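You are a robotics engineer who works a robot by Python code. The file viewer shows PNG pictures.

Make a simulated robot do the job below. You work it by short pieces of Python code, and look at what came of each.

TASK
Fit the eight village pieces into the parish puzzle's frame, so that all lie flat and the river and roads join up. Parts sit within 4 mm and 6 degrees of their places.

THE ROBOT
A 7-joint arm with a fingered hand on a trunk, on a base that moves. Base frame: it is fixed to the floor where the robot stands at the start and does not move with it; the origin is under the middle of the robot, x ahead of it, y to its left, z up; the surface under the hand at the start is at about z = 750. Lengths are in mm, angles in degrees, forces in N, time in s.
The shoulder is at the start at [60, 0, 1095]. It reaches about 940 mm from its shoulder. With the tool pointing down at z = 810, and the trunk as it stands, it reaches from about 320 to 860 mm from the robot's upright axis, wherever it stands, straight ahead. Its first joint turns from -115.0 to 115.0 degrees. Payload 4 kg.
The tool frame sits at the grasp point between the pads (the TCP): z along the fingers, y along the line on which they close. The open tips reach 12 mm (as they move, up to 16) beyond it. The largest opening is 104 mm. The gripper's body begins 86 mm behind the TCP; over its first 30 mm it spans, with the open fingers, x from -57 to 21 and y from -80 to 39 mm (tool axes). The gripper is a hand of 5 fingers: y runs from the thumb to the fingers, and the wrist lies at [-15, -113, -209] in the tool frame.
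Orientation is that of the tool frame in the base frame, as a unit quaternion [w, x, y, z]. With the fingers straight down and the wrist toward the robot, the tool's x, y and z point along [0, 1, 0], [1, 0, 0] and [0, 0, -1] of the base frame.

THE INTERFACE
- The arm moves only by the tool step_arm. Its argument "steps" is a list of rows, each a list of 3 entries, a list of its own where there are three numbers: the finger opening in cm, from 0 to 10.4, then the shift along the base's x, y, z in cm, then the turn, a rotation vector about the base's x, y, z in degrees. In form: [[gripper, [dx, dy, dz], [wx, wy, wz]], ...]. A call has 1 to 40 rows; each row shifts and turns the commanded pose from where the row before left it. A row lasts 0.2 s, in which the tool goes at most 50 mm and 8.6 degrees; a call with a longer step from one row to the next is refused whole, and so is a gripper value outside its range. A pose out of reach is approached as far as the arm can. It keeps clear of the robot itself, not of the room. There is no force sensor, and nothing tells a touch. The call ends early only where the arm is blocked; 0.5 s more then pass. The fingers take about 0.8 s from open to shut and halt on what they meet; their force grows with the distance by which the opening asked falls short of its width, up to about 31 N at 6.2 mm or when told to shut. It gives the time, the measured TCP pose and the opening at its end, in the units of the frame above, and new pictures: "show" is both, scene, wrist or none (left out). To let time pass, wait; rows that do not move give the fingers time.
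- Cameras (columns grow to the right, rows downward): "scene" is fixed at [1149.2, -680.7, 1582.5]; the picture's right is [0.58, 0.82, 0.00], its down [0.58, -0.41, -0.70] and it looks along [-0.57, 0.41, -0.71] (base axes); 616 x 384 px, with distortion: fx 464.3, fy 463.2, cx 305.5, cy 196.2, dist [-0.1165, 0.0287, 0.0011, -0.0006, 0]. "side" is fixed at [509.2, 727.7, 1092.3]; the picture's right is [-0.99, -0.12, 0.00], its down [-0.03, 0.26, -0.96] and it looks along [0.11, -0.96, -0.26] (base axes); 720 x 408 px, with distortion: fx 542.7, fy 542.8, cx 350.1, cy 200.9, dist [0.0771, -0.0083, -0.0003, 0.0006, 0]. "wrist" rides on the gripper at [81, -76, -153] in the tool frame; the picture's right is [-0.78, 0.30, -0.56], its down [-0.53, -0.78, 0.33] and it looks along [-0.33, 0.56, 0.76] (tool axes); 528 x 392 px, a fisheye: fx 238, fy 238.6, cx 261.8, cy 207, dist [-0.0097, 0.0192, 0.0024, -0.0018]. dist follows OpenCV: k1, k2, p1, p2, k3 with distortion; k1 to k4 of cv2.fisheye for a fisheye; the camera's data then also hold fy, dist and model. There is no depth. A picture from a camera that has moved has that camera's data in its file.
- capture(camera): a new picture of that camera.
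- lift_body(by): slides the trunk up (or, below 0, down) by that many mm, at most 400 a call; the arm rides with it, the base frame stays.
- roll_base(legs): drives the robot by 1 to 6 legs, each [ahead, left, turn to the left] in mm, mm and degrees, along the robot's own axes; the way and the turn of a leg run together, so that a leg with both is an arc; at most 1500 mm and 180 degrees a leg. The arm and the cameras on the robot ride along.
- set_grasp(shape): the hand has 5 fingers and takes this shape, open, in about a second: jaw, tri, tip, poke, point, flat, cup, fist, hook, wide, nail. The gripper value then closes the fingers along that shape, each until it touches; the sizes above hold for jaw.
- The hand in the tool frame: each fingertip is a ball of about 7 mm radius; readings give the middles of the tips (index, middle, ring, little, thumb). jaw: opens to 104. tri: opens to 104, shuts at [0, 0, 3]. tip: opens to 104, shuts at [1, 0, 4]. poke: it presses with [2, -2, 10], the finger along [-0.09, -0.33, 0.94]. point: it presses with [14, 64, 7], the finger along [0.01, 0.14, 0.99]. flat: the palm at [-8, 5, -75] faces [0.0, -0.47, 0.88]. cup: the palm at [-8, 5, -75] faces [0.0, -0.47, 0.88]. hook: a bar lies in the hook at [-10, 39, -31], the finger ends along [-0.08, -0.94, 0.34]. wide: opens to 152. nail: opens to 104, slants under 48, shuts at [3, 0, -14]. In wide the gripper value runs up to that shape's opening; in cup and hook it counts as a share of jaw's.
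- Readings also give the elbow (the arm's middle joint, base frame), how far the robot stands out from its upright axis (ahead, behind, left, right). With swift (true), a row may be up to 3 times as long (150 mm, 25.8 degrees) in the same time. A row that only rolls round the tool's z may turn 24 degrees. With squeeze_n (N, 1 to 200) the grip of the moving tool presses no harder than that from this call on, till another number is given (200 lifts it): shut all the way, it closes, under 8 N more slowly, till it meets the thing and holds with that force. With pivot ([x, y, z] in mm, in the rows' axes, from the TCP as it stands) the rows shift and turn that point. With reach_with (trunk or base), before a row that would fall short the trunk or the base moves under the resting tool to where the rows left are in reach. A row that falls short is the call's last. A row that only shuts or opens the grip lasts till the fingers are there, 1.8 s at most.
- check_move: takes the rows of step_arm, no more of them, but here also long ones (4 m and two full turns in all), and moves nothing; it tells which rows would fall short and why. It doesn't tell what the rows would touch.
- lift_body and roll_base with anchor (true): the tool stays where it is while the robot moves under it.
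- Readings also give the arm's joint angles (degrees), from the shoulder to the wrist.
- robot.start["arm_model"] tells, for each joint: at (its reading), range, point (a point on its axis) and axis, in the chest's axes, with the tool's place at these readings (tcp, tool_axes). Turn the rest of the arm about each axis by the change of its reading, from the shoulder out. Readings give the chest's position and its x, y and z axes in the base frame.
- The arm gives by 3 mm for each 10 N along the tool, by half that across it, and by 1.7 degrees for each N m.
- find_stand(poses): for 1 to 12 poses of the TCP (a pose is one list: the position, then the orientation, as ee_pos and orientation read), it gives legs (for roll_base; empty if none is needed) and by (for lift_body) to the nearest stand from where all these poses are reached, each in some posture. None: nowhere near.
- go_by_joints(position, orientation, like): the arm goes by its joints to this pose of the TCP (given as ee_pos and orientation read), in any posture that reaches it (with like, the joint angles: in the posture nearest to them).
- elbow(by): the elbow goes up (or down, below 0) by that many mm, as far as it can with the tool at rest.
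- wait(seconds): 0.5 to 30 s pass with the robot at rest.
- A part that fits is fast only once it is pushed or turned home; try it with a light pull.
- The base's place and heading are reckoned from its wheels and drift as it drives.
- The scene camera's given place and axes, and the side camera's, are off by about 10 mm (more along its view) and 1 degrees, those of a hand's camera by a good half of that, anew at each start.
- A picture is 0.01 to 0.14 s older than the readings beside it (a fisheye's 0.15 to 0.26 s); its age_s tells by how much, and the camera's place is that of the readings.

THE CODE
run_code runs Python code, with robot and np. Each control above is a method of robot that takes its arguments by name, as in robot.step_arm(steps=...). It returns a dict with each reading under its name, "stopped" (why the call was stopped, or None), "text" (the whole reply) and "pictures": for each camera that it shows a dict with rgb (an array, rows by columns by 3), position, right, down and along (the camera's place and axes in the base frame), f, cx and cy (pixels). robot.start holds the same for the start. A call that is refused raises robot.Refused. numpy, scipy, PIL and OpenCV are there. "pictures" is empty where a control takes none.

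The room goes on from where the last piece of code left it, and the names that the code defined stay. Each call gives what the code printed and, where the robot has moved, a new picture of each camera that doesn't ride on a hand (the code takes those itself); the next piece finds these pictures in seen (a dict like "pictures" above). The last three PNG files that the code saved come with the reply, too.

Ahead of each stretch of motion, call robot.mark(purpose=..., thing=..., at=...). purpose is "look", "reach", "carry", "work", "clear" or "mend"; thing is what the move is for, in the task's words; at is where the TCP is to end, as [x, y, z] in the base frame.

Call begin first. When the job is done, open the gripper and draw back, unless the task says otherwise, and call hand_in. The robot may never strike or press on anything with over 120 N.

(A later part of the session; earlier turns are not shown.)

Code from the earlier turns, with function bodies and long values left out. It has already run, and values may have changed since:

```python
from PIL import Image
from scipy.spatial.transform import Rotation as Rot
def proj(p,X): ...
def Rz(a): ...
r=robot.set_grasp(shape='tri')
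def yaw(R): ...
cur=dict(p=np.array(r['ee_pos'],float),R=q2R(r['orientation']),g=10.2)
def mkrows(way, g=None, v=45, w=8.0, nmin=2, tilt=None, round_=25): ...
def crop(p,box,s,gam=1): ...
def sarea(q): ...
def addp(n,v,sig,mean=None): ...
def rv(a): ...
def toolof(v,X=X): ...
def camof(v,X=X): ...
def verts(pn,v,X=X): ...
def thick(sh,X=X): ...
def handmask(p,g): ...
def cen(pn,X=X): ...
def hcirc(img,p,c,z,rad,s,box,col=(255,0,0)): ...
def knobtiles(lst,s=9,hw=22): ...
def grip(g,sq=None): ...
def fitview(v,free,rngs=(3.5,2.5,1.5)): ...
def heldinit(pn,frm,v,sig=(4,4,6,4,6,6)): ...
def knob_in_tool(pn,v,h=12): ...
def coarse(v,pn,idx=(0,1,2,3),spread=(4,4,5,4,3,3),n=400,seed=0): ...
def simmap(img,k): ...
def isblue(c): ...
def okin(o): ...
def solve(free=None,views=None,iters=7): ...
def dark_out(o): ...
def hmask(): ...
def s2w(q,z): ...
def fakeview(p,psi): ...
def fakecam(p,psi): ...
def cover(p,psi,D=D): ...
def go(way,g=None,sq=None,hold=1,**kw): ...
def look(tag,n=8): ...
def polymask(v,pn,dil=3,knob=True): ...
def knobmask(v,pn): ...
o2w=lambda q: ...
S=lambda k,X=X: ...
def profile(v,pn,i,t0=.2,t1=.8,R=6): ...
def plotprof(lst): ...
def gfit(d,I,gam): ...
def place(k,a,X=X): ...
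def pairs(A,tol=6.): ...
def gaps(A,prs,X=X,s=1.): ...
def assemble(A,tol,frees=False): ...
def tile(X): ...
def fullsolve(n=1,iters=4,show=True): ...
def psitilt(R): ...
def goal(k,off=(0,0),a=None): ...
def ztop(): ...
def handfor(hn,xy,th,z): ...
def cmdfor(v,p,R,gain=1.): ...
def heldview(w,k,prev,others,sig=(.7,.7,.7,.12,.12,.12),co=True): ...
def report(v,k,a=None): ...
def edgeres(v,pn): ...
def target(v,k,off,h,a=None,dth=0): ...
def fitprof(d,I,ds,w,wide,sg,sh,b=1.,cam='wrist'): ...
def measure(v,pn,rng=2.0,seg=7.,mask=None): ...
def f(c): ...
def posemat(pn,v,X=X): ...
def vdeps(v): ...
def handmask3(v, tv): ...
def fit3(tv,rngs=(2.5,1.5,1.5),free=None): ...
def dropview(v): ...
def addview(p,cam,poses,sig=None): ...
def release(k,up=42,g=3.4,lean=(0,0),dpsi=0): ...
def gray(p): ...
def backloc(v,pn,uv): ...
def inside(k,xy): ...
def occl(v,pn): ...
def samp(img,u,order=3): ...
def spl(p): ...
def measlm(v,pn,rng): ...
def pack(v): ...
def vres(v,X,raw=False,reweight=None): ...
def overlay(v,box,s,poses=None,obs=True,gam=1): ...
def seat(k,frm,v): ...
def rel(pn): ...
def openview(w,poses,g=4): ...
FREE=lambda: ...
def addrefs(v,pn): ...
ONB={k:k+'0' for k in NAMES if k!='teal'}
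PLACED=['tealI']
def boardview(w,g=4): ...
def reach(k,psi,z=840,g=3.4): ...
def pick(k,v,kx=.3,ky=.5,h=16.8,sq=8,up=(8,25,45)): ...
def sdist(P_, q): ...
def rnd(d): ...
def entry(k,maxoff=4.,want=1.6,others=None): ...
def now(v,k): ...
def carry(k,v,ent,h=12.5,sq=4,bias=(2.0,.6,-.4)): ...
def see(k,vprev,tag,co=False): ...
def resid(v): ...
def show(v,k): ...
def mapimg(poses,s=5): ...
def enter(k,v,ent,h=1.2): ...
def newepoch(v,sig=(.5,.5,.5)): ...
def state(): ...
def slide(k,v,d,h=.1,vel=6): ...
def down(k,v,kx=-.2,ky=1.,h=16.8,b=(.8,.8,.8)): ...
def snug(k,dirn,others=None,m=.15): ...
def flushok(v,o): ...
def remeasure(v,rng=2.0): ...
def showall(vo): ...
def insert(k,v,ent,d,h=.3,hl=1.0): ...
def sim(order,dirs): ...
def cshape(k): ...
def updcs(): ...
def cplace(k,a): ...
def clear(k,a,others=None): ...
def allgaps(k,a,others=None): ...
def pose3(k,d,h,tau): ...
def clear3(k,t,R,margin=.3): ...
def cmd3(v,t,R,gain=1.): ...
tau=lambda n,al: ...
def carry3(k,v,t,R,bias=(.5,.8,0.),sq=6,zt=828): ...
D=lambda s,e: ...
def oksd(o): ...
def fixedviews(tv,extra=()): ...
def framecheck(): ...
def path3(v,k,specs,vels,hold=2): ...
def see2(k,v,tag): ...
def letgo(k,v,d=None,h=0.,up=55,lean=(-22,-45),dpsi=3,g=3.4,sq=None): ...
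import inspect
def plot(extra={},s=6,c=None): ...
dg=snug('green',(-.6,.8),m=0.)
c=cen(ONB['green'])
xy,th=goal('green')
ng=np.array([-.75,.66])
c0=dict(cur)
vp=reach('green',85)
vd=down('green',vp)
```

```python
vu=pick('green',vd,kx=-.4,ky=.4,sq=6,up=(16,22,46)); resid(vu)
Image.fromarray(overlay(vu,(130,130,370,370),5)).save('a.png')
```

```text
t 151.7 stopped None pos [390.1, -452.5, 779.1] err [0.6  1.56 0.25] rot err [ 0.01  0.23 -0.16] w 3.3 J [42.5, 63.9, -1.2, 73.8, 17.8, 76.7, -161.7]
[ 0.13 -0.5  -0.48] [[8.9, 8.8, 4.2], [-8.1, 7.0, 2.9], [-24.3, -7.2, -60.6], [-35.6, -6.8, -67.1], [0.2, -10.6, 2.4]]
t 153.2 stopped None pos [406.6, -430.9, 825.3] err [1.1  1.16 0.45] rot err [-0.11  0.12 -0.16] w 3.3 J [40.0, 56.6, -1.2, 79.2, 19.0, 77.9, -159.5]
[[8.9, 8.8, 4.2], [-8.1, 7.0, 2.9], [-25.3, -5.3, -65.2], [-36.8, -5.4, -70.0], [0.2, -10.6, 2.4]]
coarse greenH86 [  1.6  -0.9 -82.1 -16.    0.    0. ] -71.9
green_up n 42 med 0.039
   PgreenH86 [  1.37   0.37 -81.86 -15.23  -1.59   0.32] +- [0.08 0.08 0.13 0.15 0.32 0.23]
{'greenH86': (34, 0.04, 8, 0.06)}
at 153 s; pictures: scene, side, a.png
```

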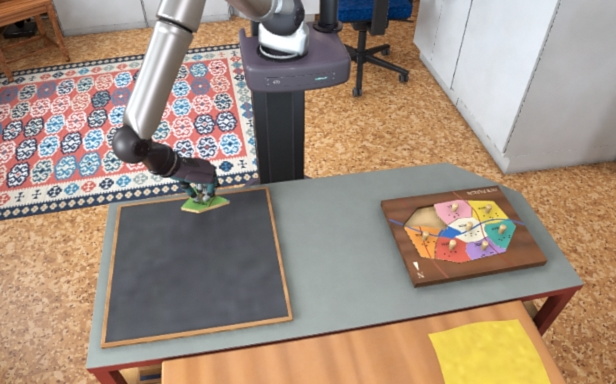

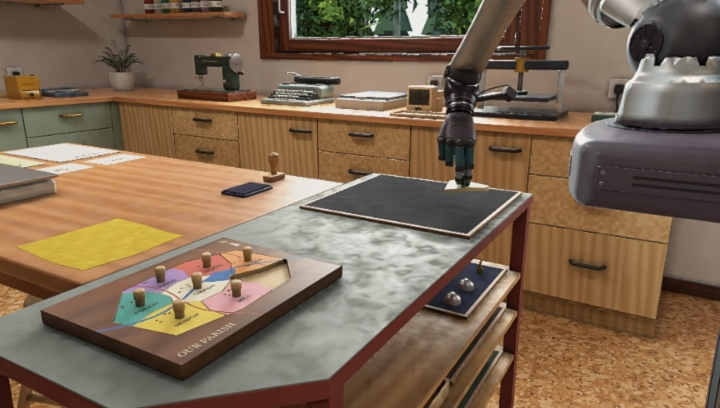

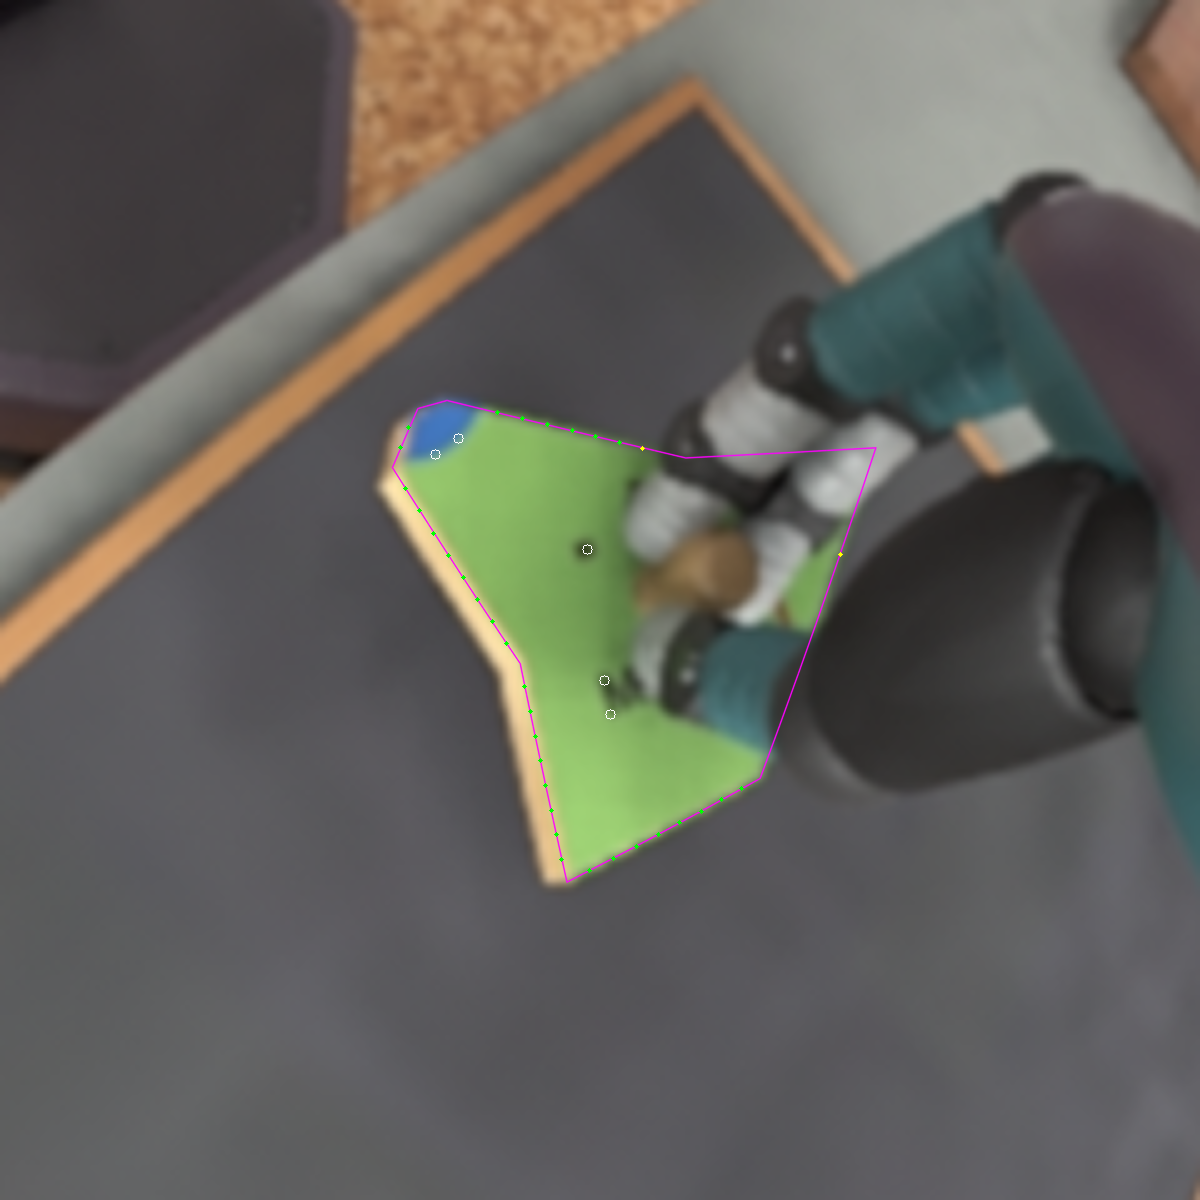

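```python
try:
    for v in VIEWS:
        if v.get('hn') and 'cmd' in v['p'] and v['p']['cmd']['p'][0]>650: print(v['hn'],round(v['p']['cmd']['psi']),v['p']['cmd']['p'].round(),(toolof(v)[0]-v['p']['cmd']['p']).round(1))
except Exception as e: print(e)
E0=np.array([1.5,-2.3,0.])
print(clear3('green',*pose3('green',E0,7.0,tau(ng,5))))
vh=carry3('green',vu,*pose3('green',E0,15.5,tau(ng,5)),bias=(0,.5,0),zt=830); show(vh,'green')
```

```text
name 'VIEWS' is not defined
{'wall': (1.8, 'over 1.7', 'depth -1.8'), 'white': (6.07, '', 'depth -1.2'), 'pink': (1.52, '', 'depth 5.1'), 'red': (12.28, 'over 1.4', 'depth -1.7'), 'orange': (17.19, 'over 1.4', 'depth -1.9'), 'bottom over floor': (2.8, 9.9)}
to [717.4  -4.6 796.5] -67.9 [-3.09 -4.87  0.  ]
t 159.1 stopped None pos [718.1, -5.7, 798.2] err [ 0.7  -1.1   1.72] rot err [0.   0.3  0.19] w 1.8 J [-66.7, 63.2, -33.9, 88.6, 159.0, -34.5, -67.7]
[[8.9, 8.8, 4.2], [-8.1, 7.0, 2.9], [-25.6, -5.1, -65.5], [-36.8, -5.4, -70.0], [0.0, -10.5, 3.4]]
coarse greenH87 [  1.5  -0.1 -81.9 -15.2  -1.6   0.3] -72.1
[('wrist', 383, np.float64(0.19)), ('side', 15, np.float64(0.2))]
   PgreenH87 [  1.72   0.09 -81.97 -15.68   0.58   0.25] +- [0.11 0.1  0.19 0.2  0.32 0.28]
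   V87 [-0.62 -0.3   0.28  0.1   0.14 -0.04] +- [0.03 0.04 0.05 0.02 0.02 0.01]
piece - goal [ 3.08 -1.45] yaw 0.31 height over seat 15.22 corners 11.31 18.98 tool-cmd [2.1  1.03 0.25]
clearance {'wall': 0.43, 'white': -1.08, 'pink': 0.03, 'red': -2.85, 'orange': -1.46}
{'greenH87': (34, 0.07, 8, 0.04), 'outer': (70, 0.1, 0, None), 'tealI82': (22, 0.42, 20, 0.09), 'yellowI82': (23, 0.06, 28, 0.14), 'purpleI82': (14, 0.49, 24, 0.49), 'whiteI82': (23, 0.38, 25, 0.34), 'pinkI82': (14, 0.29, 14, 0.49), 'redI82': (12, 0.65, 23, 0.21), 'orangeI82': (8, 1.0, 21, 0.1)}
{'wall': (None, '', 'depth -8.9'), 'white': (None, 'over 10.0', 'depth -10.5'), 'pink': (None, 'over 3.4', 'depth -6.5'), 'red': (None, 'over 10.6', 'depth -11.0'), 'orange': (None, 'over 9.1', 'depth -9.6'), 'bottom over floor': (11.3, 19.0)}
at 159 s; pictures: scene, side, a.png, b.png
```

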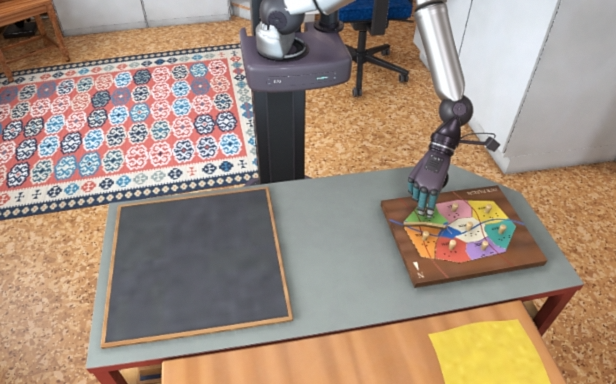

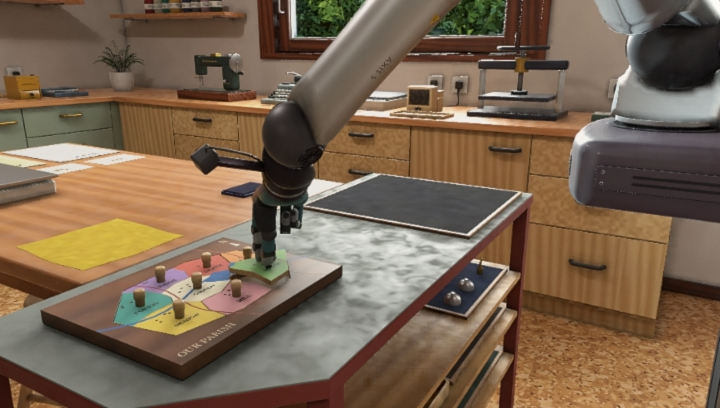

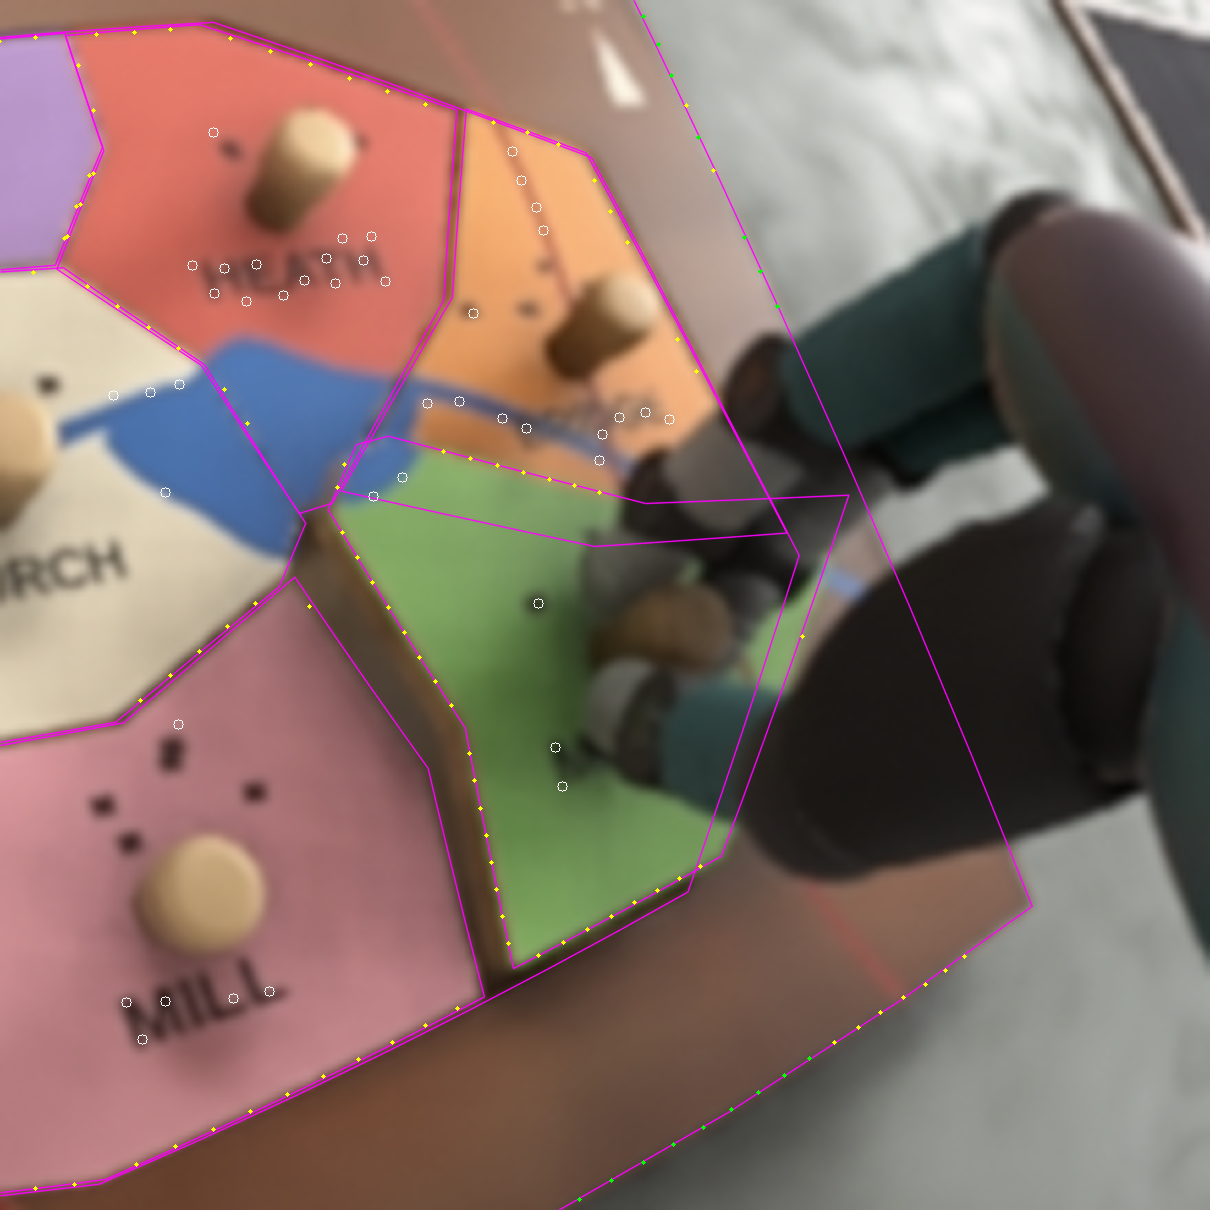

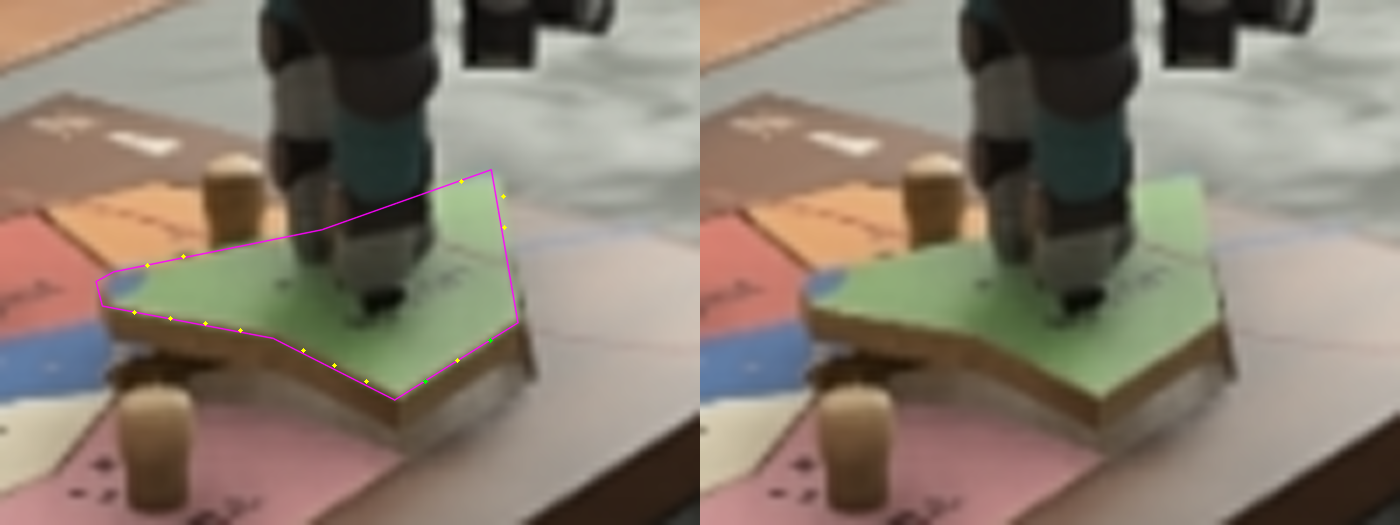

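```python
fr=newepoch(vh,(.6,.6,.6)); fit3(vh,(2.5,1.5),['P'+vh['hn'],'V%d'%vh['id']]+fr); report(vh,'green'); resid(vh); state()
t,R=posemat(vh['hn'],vh); print('tilt',Rot.from_matrix(R@Rz(np.degrees(np.arctan2(R[1,0],R[0,0]))).T).as_rotvec(degrees=True),tau(ng,5))
e=entry('green',3,3); dg=snug('green',(-.6,.8),m=0.)
show(vh,'green'); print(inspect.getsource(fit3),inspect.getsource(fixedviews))
```

```text
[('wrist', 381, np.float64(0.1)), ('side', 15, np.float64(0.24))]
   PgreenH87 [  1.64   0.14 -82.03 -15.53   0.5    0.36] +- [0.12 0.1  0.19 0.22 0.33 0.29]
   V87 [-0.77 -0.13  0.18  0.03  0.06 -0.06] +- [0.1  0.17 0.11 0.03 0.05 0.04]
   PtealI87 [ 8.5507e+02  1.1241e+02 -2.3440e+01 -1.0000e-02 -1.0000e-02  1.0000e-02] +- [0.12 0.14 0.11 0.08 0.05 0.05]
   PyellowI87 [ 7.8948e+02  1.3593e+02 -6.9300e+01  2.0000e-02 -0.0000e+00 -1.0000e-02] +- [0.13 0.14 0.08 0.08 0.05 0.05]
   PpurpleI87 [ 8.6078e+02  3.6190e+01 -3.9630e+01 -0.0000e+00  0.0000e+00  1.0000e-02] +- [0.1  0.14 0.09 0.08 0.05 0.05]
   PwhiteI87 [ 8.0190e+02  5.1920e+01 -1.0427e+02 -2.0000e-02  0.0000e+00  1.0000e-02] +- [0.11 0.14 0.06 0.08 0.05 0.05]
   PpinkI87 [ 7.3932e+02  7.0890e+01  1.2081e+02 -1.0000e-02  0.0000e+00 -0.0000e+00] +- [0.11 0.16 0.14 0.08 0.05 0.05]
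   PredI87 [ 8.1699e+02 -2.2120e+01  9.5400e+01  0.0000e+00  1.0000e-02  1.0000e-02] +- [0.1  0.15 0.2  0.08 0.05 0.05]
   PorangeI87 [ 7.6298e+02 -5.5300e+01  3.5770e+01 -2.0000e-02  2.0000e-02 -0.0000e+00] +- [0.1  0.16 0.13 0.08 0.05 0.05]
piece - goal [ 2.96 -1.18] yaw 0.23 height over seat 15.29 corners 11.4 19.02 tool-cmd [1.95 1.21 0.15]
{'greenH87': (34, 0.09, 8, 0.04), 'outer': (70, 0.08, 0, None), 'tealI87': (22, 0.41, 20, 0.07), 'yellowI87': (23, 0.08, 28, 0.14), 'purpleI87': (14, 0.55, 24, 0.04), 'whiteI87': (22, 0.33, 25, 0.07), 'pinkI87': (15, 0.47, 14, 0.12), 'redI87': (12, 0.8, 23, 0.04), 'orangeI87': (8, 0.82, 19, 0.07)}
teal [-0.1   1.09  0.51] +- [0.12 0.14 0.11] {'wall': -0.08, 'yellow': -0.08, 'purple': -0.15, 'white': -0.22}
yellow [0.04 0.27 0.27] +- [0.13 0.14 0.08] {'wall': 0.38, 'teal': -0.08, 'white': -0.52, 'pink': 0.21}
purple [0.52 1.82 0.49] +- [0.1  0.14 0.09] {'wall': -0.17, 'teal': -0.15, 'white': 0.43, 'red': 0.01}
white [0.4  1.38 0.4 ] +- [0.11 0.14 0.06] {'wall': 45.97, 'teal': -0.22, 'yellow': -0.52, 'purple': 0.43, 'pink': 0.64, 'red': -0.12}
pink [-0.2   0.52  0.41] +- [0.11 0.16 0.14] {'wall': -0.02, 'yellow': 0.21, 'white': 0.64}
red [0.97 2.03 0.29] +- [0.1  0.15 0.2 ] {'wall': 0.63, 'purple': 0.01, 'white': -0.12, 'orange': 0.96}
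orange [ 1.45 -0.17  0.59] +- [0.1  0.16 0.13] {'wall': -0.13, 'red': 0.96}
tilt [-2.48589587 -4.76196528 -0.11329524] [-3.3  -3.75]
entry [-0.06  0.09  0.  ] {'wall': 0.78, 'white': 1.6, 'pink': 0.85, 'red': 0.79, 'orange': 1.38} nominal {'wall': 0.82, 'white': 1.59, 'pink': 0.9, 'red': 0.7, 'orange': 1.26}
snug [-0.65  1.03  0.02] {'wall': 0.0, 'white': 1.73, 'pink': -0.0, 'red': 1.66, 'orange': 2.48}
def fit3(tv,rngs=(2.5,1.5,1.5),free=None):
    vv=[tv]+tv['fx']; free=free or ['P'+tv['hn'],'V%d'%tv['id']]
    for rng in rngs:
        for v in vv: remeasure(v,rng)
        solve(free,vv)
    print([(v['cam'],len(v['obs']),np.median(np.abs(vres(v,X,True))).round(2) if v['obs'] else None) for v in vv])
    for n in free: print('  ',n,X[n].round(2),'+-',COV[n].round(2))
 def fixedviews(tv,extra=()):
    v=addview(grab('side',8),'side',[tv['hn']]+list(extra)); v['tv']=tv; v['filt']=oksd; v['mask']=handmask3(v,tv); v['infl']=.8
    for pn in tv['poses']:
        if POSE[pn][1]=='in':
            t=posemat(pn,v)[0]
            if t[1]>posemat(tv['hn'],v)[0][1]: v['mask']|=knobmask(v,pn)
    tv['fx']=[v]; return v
at 159 s; pictures: a.png, b.png
```

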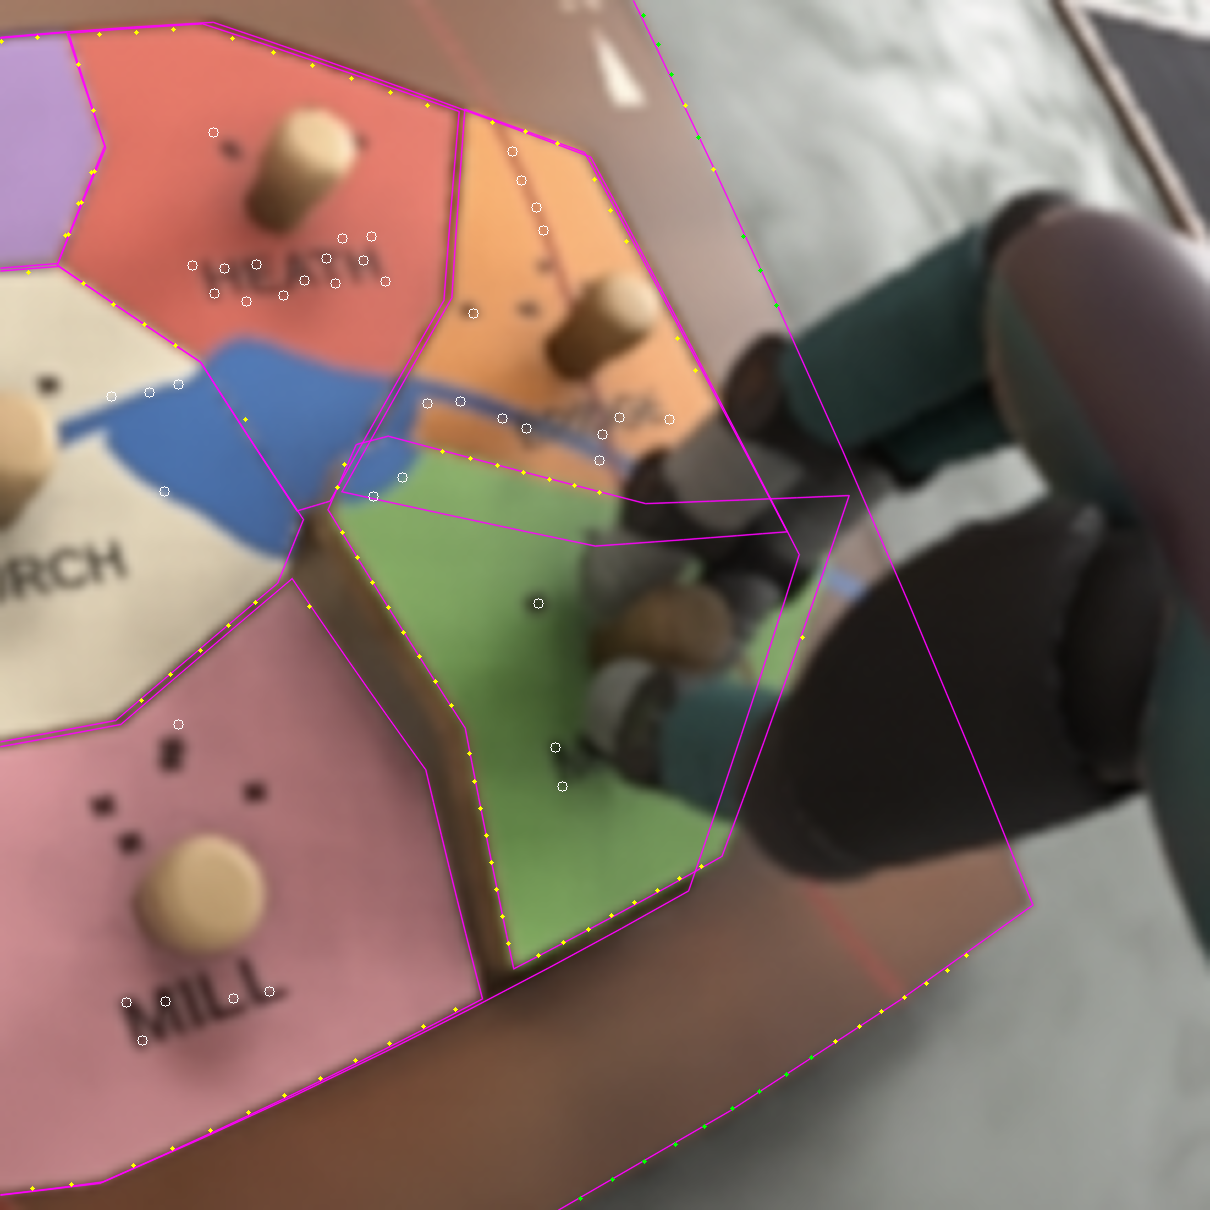

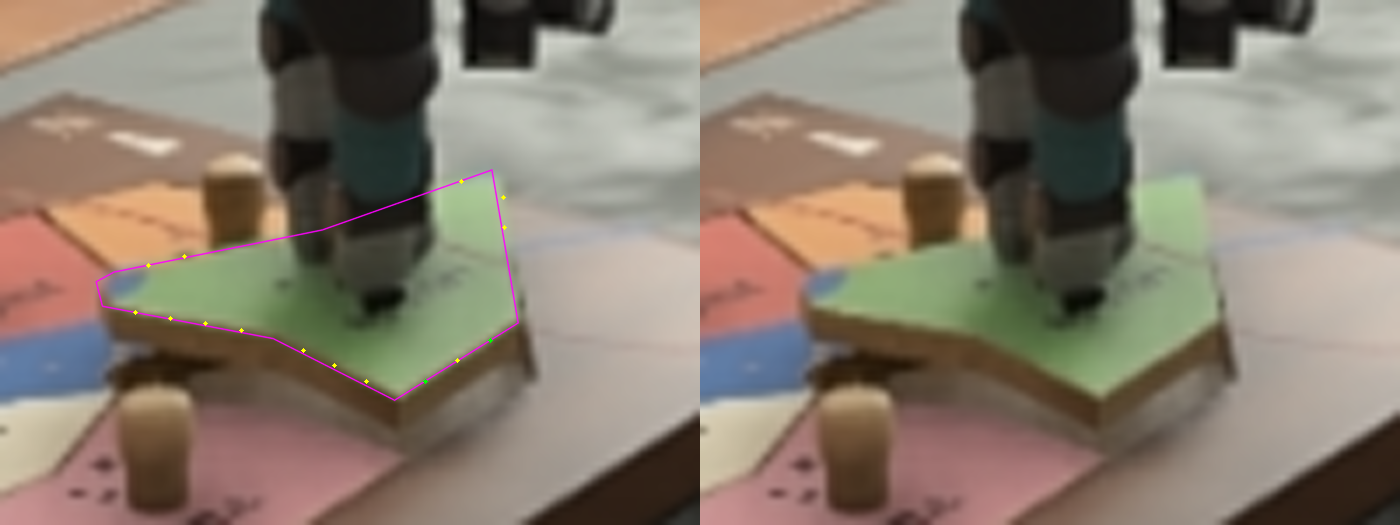

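```python
s=vh['fx'][0]; keep=list(s['poses']); s['poses']=keep+['pocket','outer']+PLACED
u=proj(camof(s),posemat(vh['hn'],vh)[0]).round().astype(int)
box=(u[0]-60,u[1]-35,u[0]+60,u[1]+45)
a=overlay(s,box,11); s['poses']=keep
Image.fromarray(a).save('a.png'); Image.fromarray(np.array(crop(s['p'],box,11))).save('b.png')
```

```text
at 159 s; pictures: a.png, b.png
```

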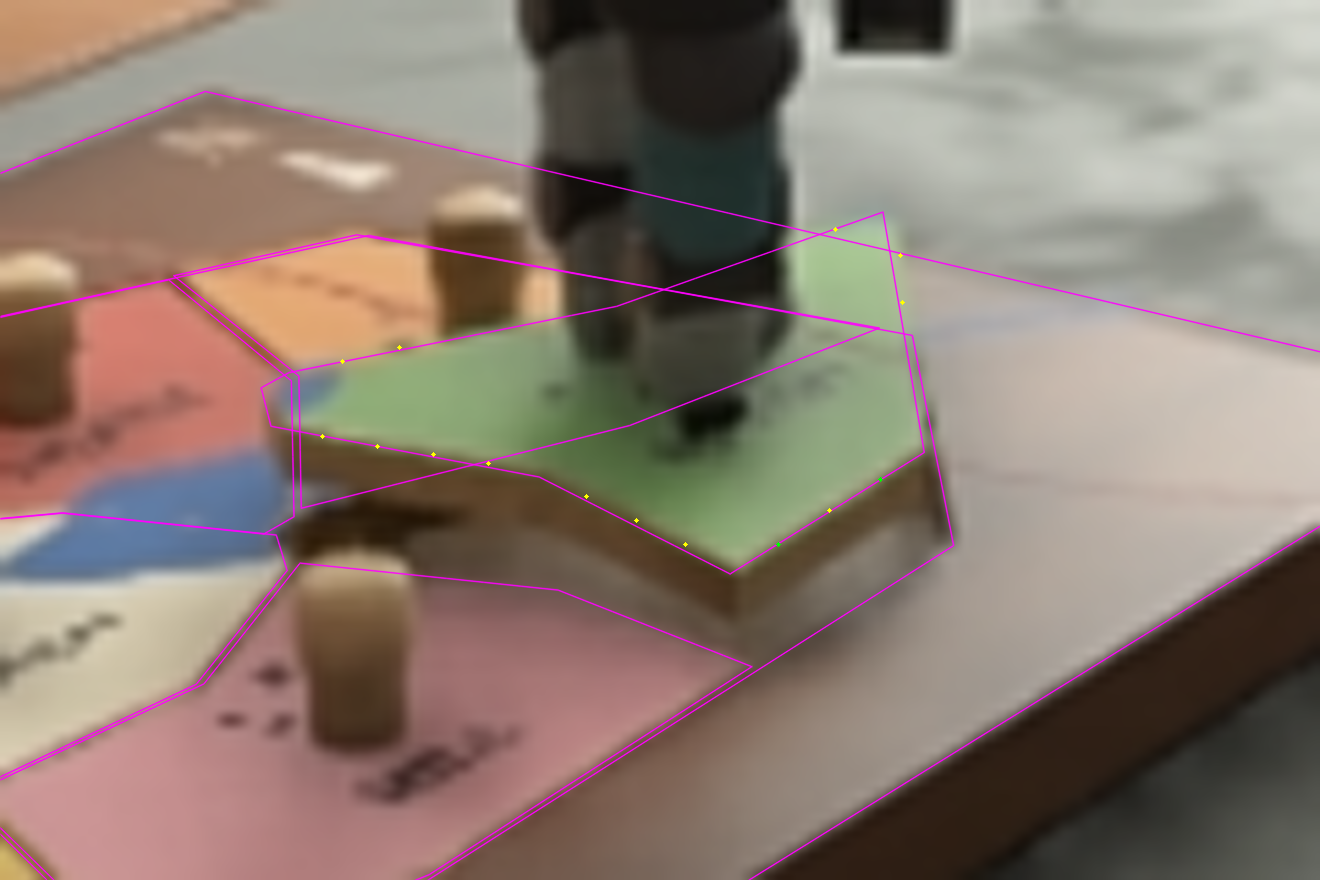

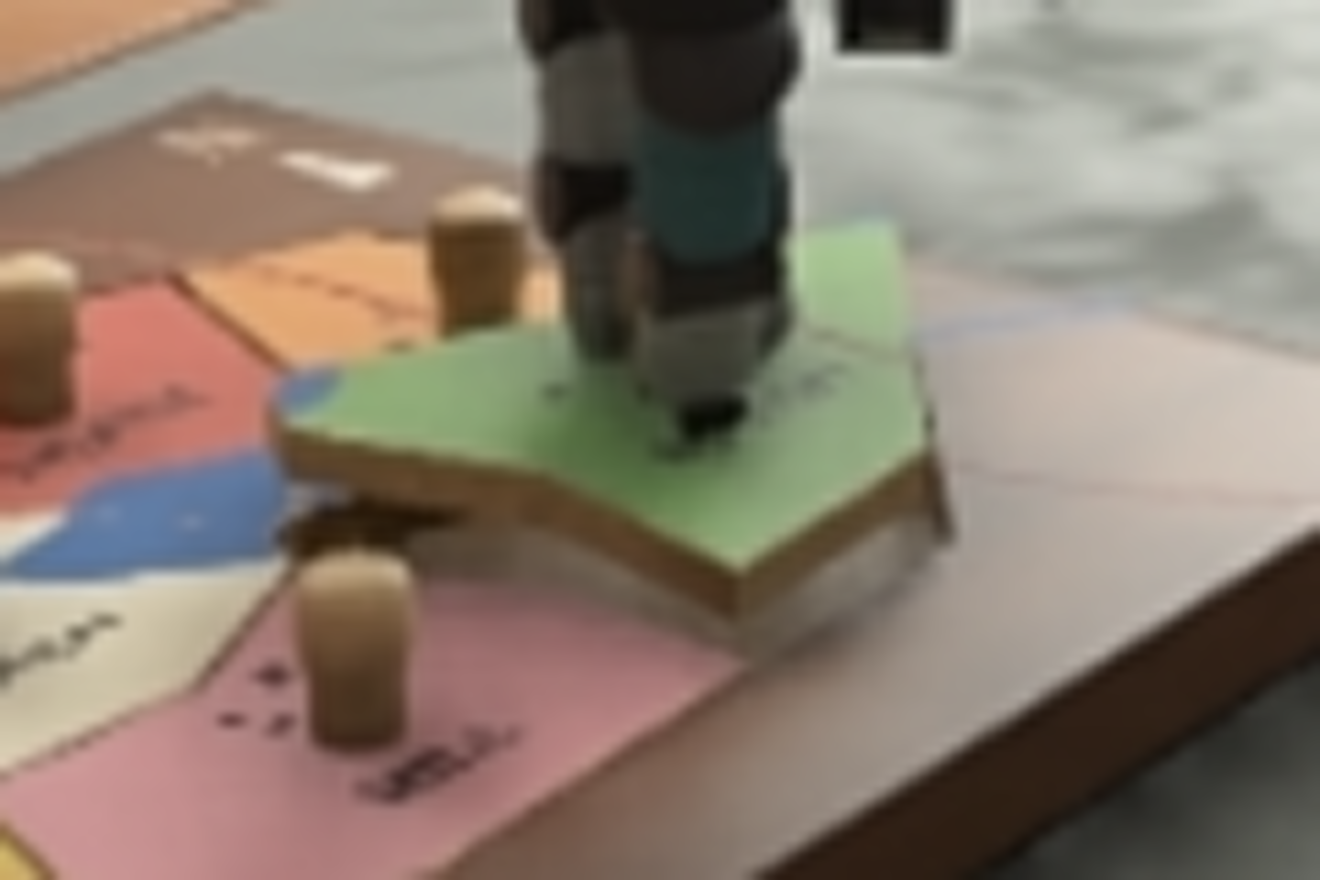

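```python
E1=np.array([2.1,-2.7,0.1]); T5=tau(ng,5)
print(clear3('green',*pose3('green',E1,7.2,T5)))
path3(vh,'green',[(E1,13.2,T5),(E1,7.4,T5),((-.6,1.1,.1),6.6,T5)],[5,4,3.5])
v1=see2('green',vh,'tip'); show(v1,'green')
```

```text
{'wall': (2.23, 'over 1.9', 'depth -2.0'), 'white': (8.72, '', 'depth -1.0'), 'pink': (2.18, '', 'depth 4.9'), 'red': (14.89, 'over 1.6', 'depth -1.9'), 'orange': (18.47, 'over 1.6', 'depth -2.1'), 'bottom over floor': (3.0, 10.1)}
step [-0.58 -1.29 -2.09] -0.02 [-3.89 -3.85 -0.  ]
step [ 0.   0.  -5.8] 0.0 [-3.89 -3.85 -0.  ]
step [-2.71  3.79 -0.8 ] 0.0 [-3.89 -3.85 -0.  ]
t 162.0 stopped None pos [715.1, -3.1, 788.9] err [ 0.99 -1.    1.11] rot err [-0.02 -0.05  0.22] w 1.8 J [-59.0, 60.8, -21.4, 88.0, 141.0, -39.3, -55.3]
[('wrist', 370, np.float64(0.11)), ('side', 11, np.float64(0.18))]
   PgreenH89 [ 1.830e+00 -3.000e-02 -8.210e+01 -1.585e+01  2.700e-01  1.200e-01] +- [0.13 0.11 0.25 0.25 0.43 0.4 ]
   V89 [-1.3  -1.5   0.95 -0.    0.16 -0.09] +- [0.02 0.03 0.05 0.02 0.02 0.01]
piece - goal [-0.22 -1.24] yaw 0.13 height over seat 6.41 corners 1.84 9.64 tool-cmd [ 2.29 -0.86  0.26]
clearance {'wall': -0.41, 'white': 2.33, 'pink': 2.16, 'red': 0.57, 'orange': 0.6}
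{'greenH89': (17, 0.13, 8, 0.05), 'outer': (71, 0.07, 0, None), 'tealI87': (20, 0.44, 20, 0.08), 'yellowI87': (23, 0.08, 27, 0.14), 'purpleI87': (16, 0.52, 27, 0.03), 'whiteI87': (13, 0.34, 25, 0.1), 'pinkI87': (18, 0.48, 14, 0.13), 'redI87': (14, 0.86, 24, 0.11), 'orangeI87': (8, 0.8, 25, 0.09)}
[('wrist', 369, np.float64(0.11)), ('side', 9, np.float64(0.14))]
   PgreenH89 [ 1.820e+00 -3.000e-02 -8.213e+01 -1.585e+01  2.900e-01  1.900e-01] +- [0.14 0.11 0.25 0.25 0.47 0.4 ]
   V89 [-1.33 -1.3   0.85 -0.04  0.11 -0.1 ] +- [0.09 0.14 0.11 0.03 0.05 0.03]
   PtealI89 [ 8.5502e+02  1.1258e+02 -2.3460e+01 -2.0000e-02 -1.0000e-02  1.0000e-02] +- [0.12 0.12 0.11 0.08 0.05 0.05]
   PyellowI89 [789.46 136.11 -69.32   0.    -0.    -0.  ] +- [0.13 0.12 0.08 0.08 0.05 0.05]
   PpurpleI89 [ 8.6074e+02  3.6380e+01 -3.9630e+01 -1.0000e-02  1.0000e-02  2.0000e-02] +- [0.1  0.11 0.09 0.08 0.05 0.05]
   PwhiteI89 [ 8.0187e+02  5.2120e+01 -1.0423e+02 -1.0000e-02 -0.0000e+00  0.0000e+00] +- [0.1  0.12 0.07 0.08 0.05 0.05]
   PpinkI89 [ 7.3936e+02  7.1080e+01  1.2077e+02 -1.0000e-02  0.0000e+00 -0.0000e+00] +- [0.1  0.14 0.14 0.08 0.05 0.05]
   PredI89 [ 8.1691e+02 -2.1920e+01  9.5340e+01 -1.0000e-02  0.0000e+00  1.0000e-02] +- [0.1  0.13 0.19 0.08 0.05 0.05]
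   PorangeI89 [ 7.6292e+02 -5.5130e+01  3.5750e+01 -3.0000e-02  2.0000e-02 -0.0000e+00] +- [0.1  0.14 0.1  0.08 0.05 0.05]
piece - goal [-0.25 -1.03] yaw 0.11 height over seat 6.31 corners 1.75 9.5 tool-cmd [ 2.25 -0.66  0.15]
teal [-0.14  1.25  0.49] +- [0.12 0.12 0.11] {'wall': -0.24, 'yellow': -0.1, 'purple': -0.17, 'white': -0.26}
yellow [0.02 0.45 0.25] +- [0.13 0.12 0.08] {'wall': 0.27, 'teal': -0.1, 'white': -0.53, 'pink': 0.18}
purple [0.49 2.01 0.49] +- [0.1  0.11 0.09] {'wall': -0.2, 'teal': -0.17, 'white': 0.44, 'red': 0.02}
white [0.37 1.58 0.43] +- [0.1  0.12 0.07] {'wall': 46.07, 'teal': -0.26, 'yellow': -0.53, 'purple': 0.44, 'pink': 0.52, 'red': -0.18}
pink [-0.16  0.7   0.37] +- [0.1  0.14 0.14] {'wall': -0.07, 'yellow': 0.18, 'white': 0.52}
red [0.9  2.23 0.23] +- [0.1  0.13 0.19] {'wall': 0.77, 'purple': 0.02, 'white': -0.18, 'orange': 0.97}
orange [1.4  0.   0.57] +- [0.1  0.14 0.1 ] {'wall': 0.03, 'red': 0.97}
{'wall': (0.48, 'over 1.4', 'depth -1.4'), 'white': (2.07, '', 'depth -0.2'), 'pink': (2.17, '', 'depth 6.1'), 'red': (8.1, 'over 1.2', 'depth -1.2'), 'orange': (13.91, 'over 1.1', 'depth -1.4'), 'bottom over floor': (1.8, 9.5)}
at 162 s; pictures: scene, side, a.png, b.png
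```

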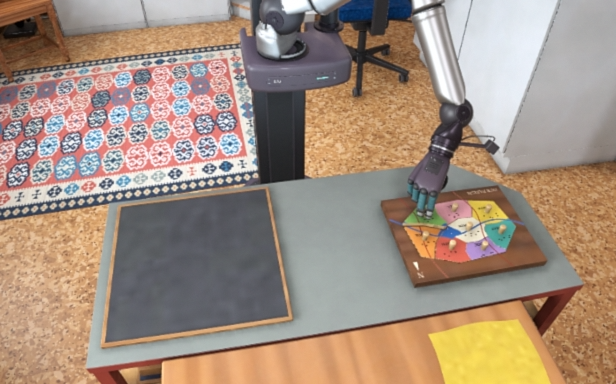

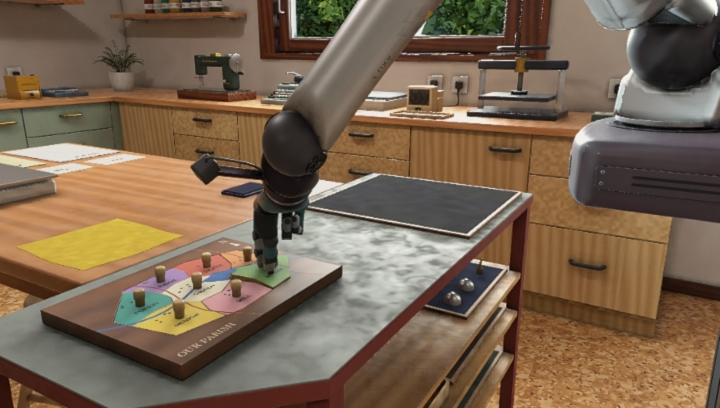

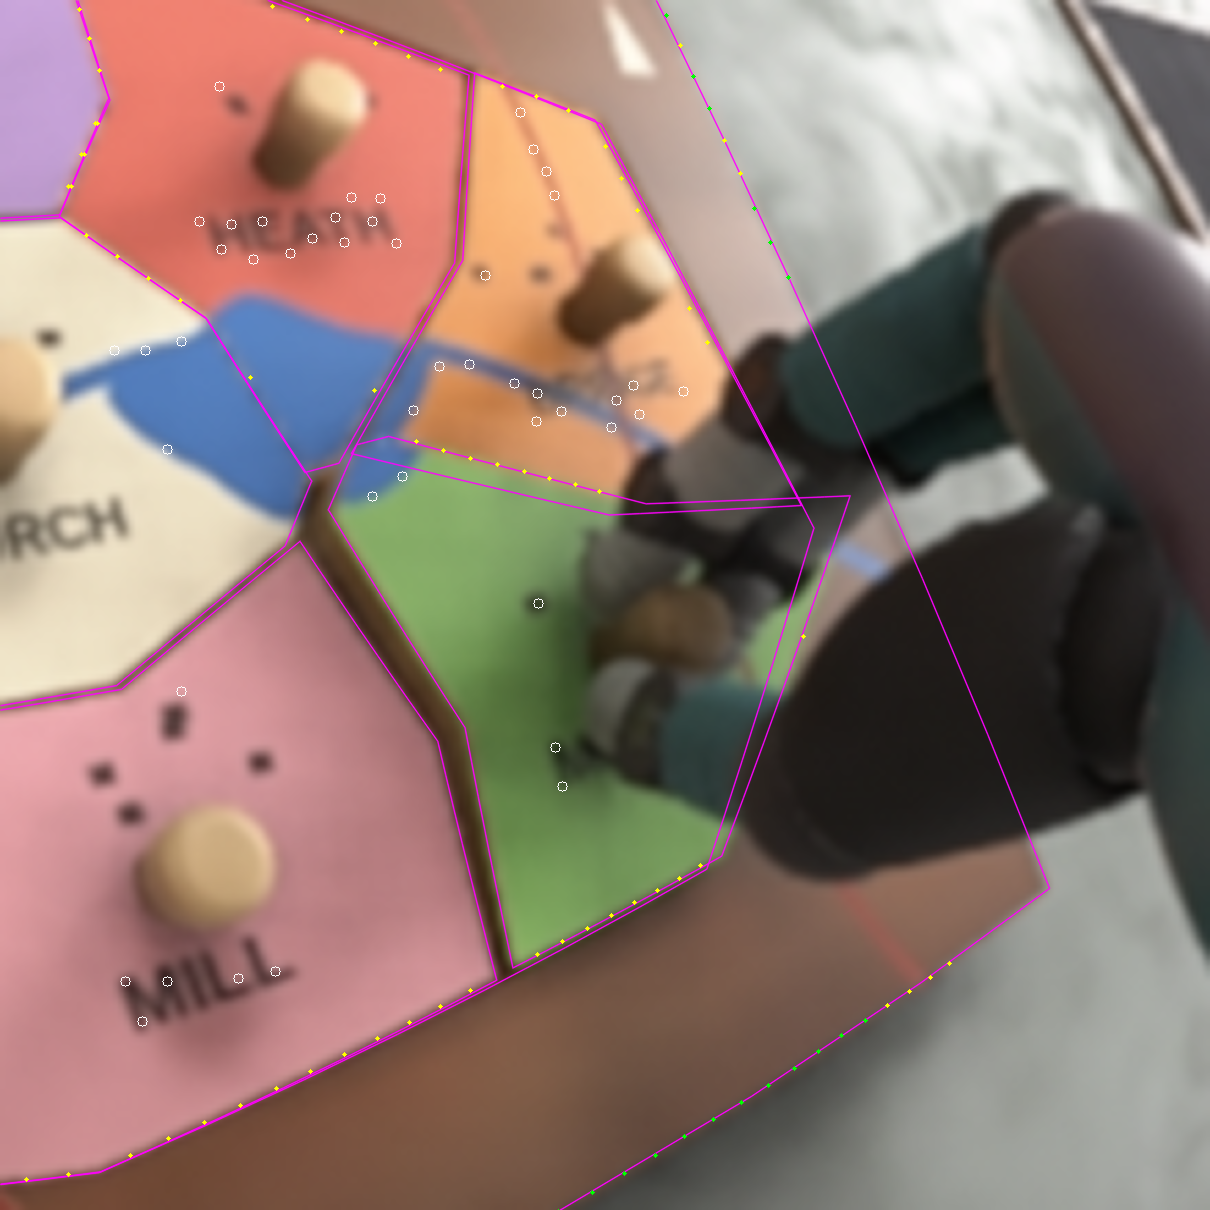

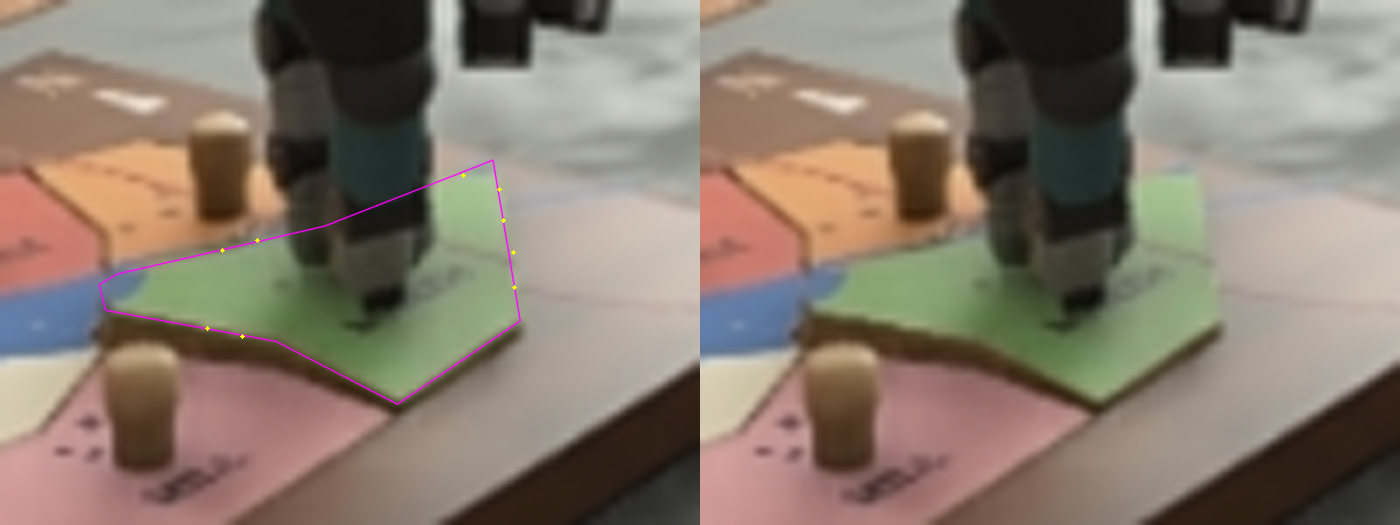

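```python
T4=tau(ng,4.2)
print(clear3('green',*pose3('green',(-.25,1.0,.1),6.5,T4)))
path3(v1,'green',[((-.25,1.0,.1),6.4,T4)],[3])
v2=see2('green',v1,'tip2'); show(v2,'green')
```

```text
{'wall': (0.69, '', 'depth 4.9'), 'white': (1.25, '', 'depth 0.0'), 'pink': (0.4, '', 'depth 2.2'), 'red': (6.24, '', 'depth -0.8'), 'orange': (11.97, '', 'depth -0.9'), 'bottom over floor': (3.0, 9.0)}
step [0.24 1.81 0.16] 0.08 [-3.06 -2.94  0.  ]
t 162.8 stopped None pos [715.7, -0.4, 789.3] err [ 1.35 -0.1   1.36] rot err [-0.24  0.08  0.13] w 1.8 J [-58.0, 60.5, -20.2, 87.4, 141.6, -40.2, -56.9]
[('wrist', 380, np.float64(0.13)), ('side', 9, np.float64(0.17))]
   PgreenH91 [  1.96   0.28 -81.89 -15.6    0.95  -0.15] +- [0.13 0.11 0.24 0.23 0.41 0.39]
   V91 [ 0.39 -1.42 -0.74  0.01 -0.01  0.04] +- [0.02 0.03 0.05 0.02 0.02 0.01]
piece - goal [-0.52  1.41] yaw 0.39 height over seat 6.54 corners 2.48 9.39 tool-cmd [ 1.67 -0.17  0.02]
clearance {'wall': -0.2, 'white': 1.52, 'pink': -0.25, 'red': 1.72, 'orange': 2.78}
{'greenH91': (17, 0.1, 8, 0.03), 'outer': (70, 0.08, 0, None), 'tealI89': (20, 0.45, 19, 0.08), 'yellowI89': (23, 0.15, 27, 0.15), 'purpleI89': (15, 0.49, 25, 0.04), 'whiteI89': (21, 0.23, 25, 0.09), 'pinkI89': (22, 0.41, 13, 0.19), 'redI89': (15, 0.79, 25, 0.08), 'orangeI89': (8, 0.84, 27, 0.09)}
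[('wrist', 381, np.float64(0.12)), ('side', 9, np.float64(0.15))]
   PgreenH91 [  1.95   0.28 -81.91 -15.59   0.98  -0.15] +- [0.13 0.11 0.24 0.23 0.41 0.39]
   V91 [ 0.42 -1.31 -0.73  0.01 -0.01  0.05] +- [0.09 0.14 0.11 0.03 0.05 0.03]
   PtealI91 [ 8.5504e+02  1.1268e+02 -2.3440e+01 -2.0000e-02 -0.0000e+00  1.0000e-02] +- [0.12 0.12 0.11 0.08 0.05 0.05]
   PyellowI91 [789.5  136.23 -69.31  -0.    -0.    -0.  ] +- [0.13 0.12 0.08 0.08 0.05 0.05]
   PpurpleI91 [ 8.6088e+02  3.6470e+01 -3.9570e+01 -2.0000e-02  1.0000e-02  3.0000e-02] +- [0.1  0.12 0.09 0.08 0.05 0.05]
   PwhiteI91 [ 8.0190e+02  5.2230e+01 -1.0425e+02 -1.0000e-02  0.0000e+00  0.0000e+00] +- [0.1  0.12 0.06 0.08 0.05 0.05]
   PpinkI91 [ 7.3936e+02  7.1210e+01  1.2075e+02 -1.0000e-02  0.0000e+00 -0.0000e+00] +- [0.1  0.14 0.14 0.08 0.05 0.05]
   PredI91 [ 8.1698e+02 -2.1800e+01  9.5350e+01 -1.0000e-02  1.0000e-02  2.0000e-02] +- [0.1  0.13 0.17 0.08 0.05 0.05]
   PorangeI91 [ 7.6293e+02 -5.5020e+01  3.5760e+01 -1.0000e-02  1.0000e-02  1.0000e-02] +- [0.1  0.15 0.1  0.08 0.05 0.05]
piece - goal [-0.48  1.53] yaw 0.37 height over seat 6.56 corners 2.49 9.44 tool-cmd [ 1.71 -0.06  0.03]
teal [-0.13  1.36  0.51] +- [0.12 0.12 0.11] {'wall': -0.34, 'yellow': -0.12, 'purple': -0.16, 'white': -0.27}
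yellow [0.06 0.57 0.26] +- [0.13 0.12 0.08] {'wall': 0.16, 'teal': -0.12, 'white': -0.53, 'pink': 0.17}
purple [0.63 2.1  0.54] +- [0.1  0.12 0.09] {'wall': -0.35, 'teal': -0.16, 'white': 0.54, 'red': 0.05}
white [0.4  1.69 0.42] +- [0.1  0.12 0.06] {'wall': 46.08, 'teal': -0.27, 'yellow': -0.53, 'purple': 0.54, 'pink': 0.55, 'red': -0.18}
pink [-0.16  0.84  0.34] +- [0.1  0.14 0.14] {'wall': -0.13, 'yellow': 0.17, 'white': 0.55}
red [0.96 2.34 0.24] +- [0.1  0.13 0.17] {'wall': 0.75, 'purple': 0.05, 'white': -0.18, 'orange': 1.03}
orange [1.41 0.12 0.59] +- [0.1  0.15 0.1 ] {'wall': 0.11, 'red': 1.03}
{'wall': (0.19, '', 'depth 5.4'), 'white': (3.8, '', 'depth -0.5'), 'pink': (0.04, 'over 0.3', 'depth 2.2'), 'red': (13.21, '', 'depth -1.4'), 'orange': (14.07, '', 'depth -1.6'), 'bottom over floor': (2.5, 9.5)}
at 163 s; pictures: scene, side, a.png, b.png
```

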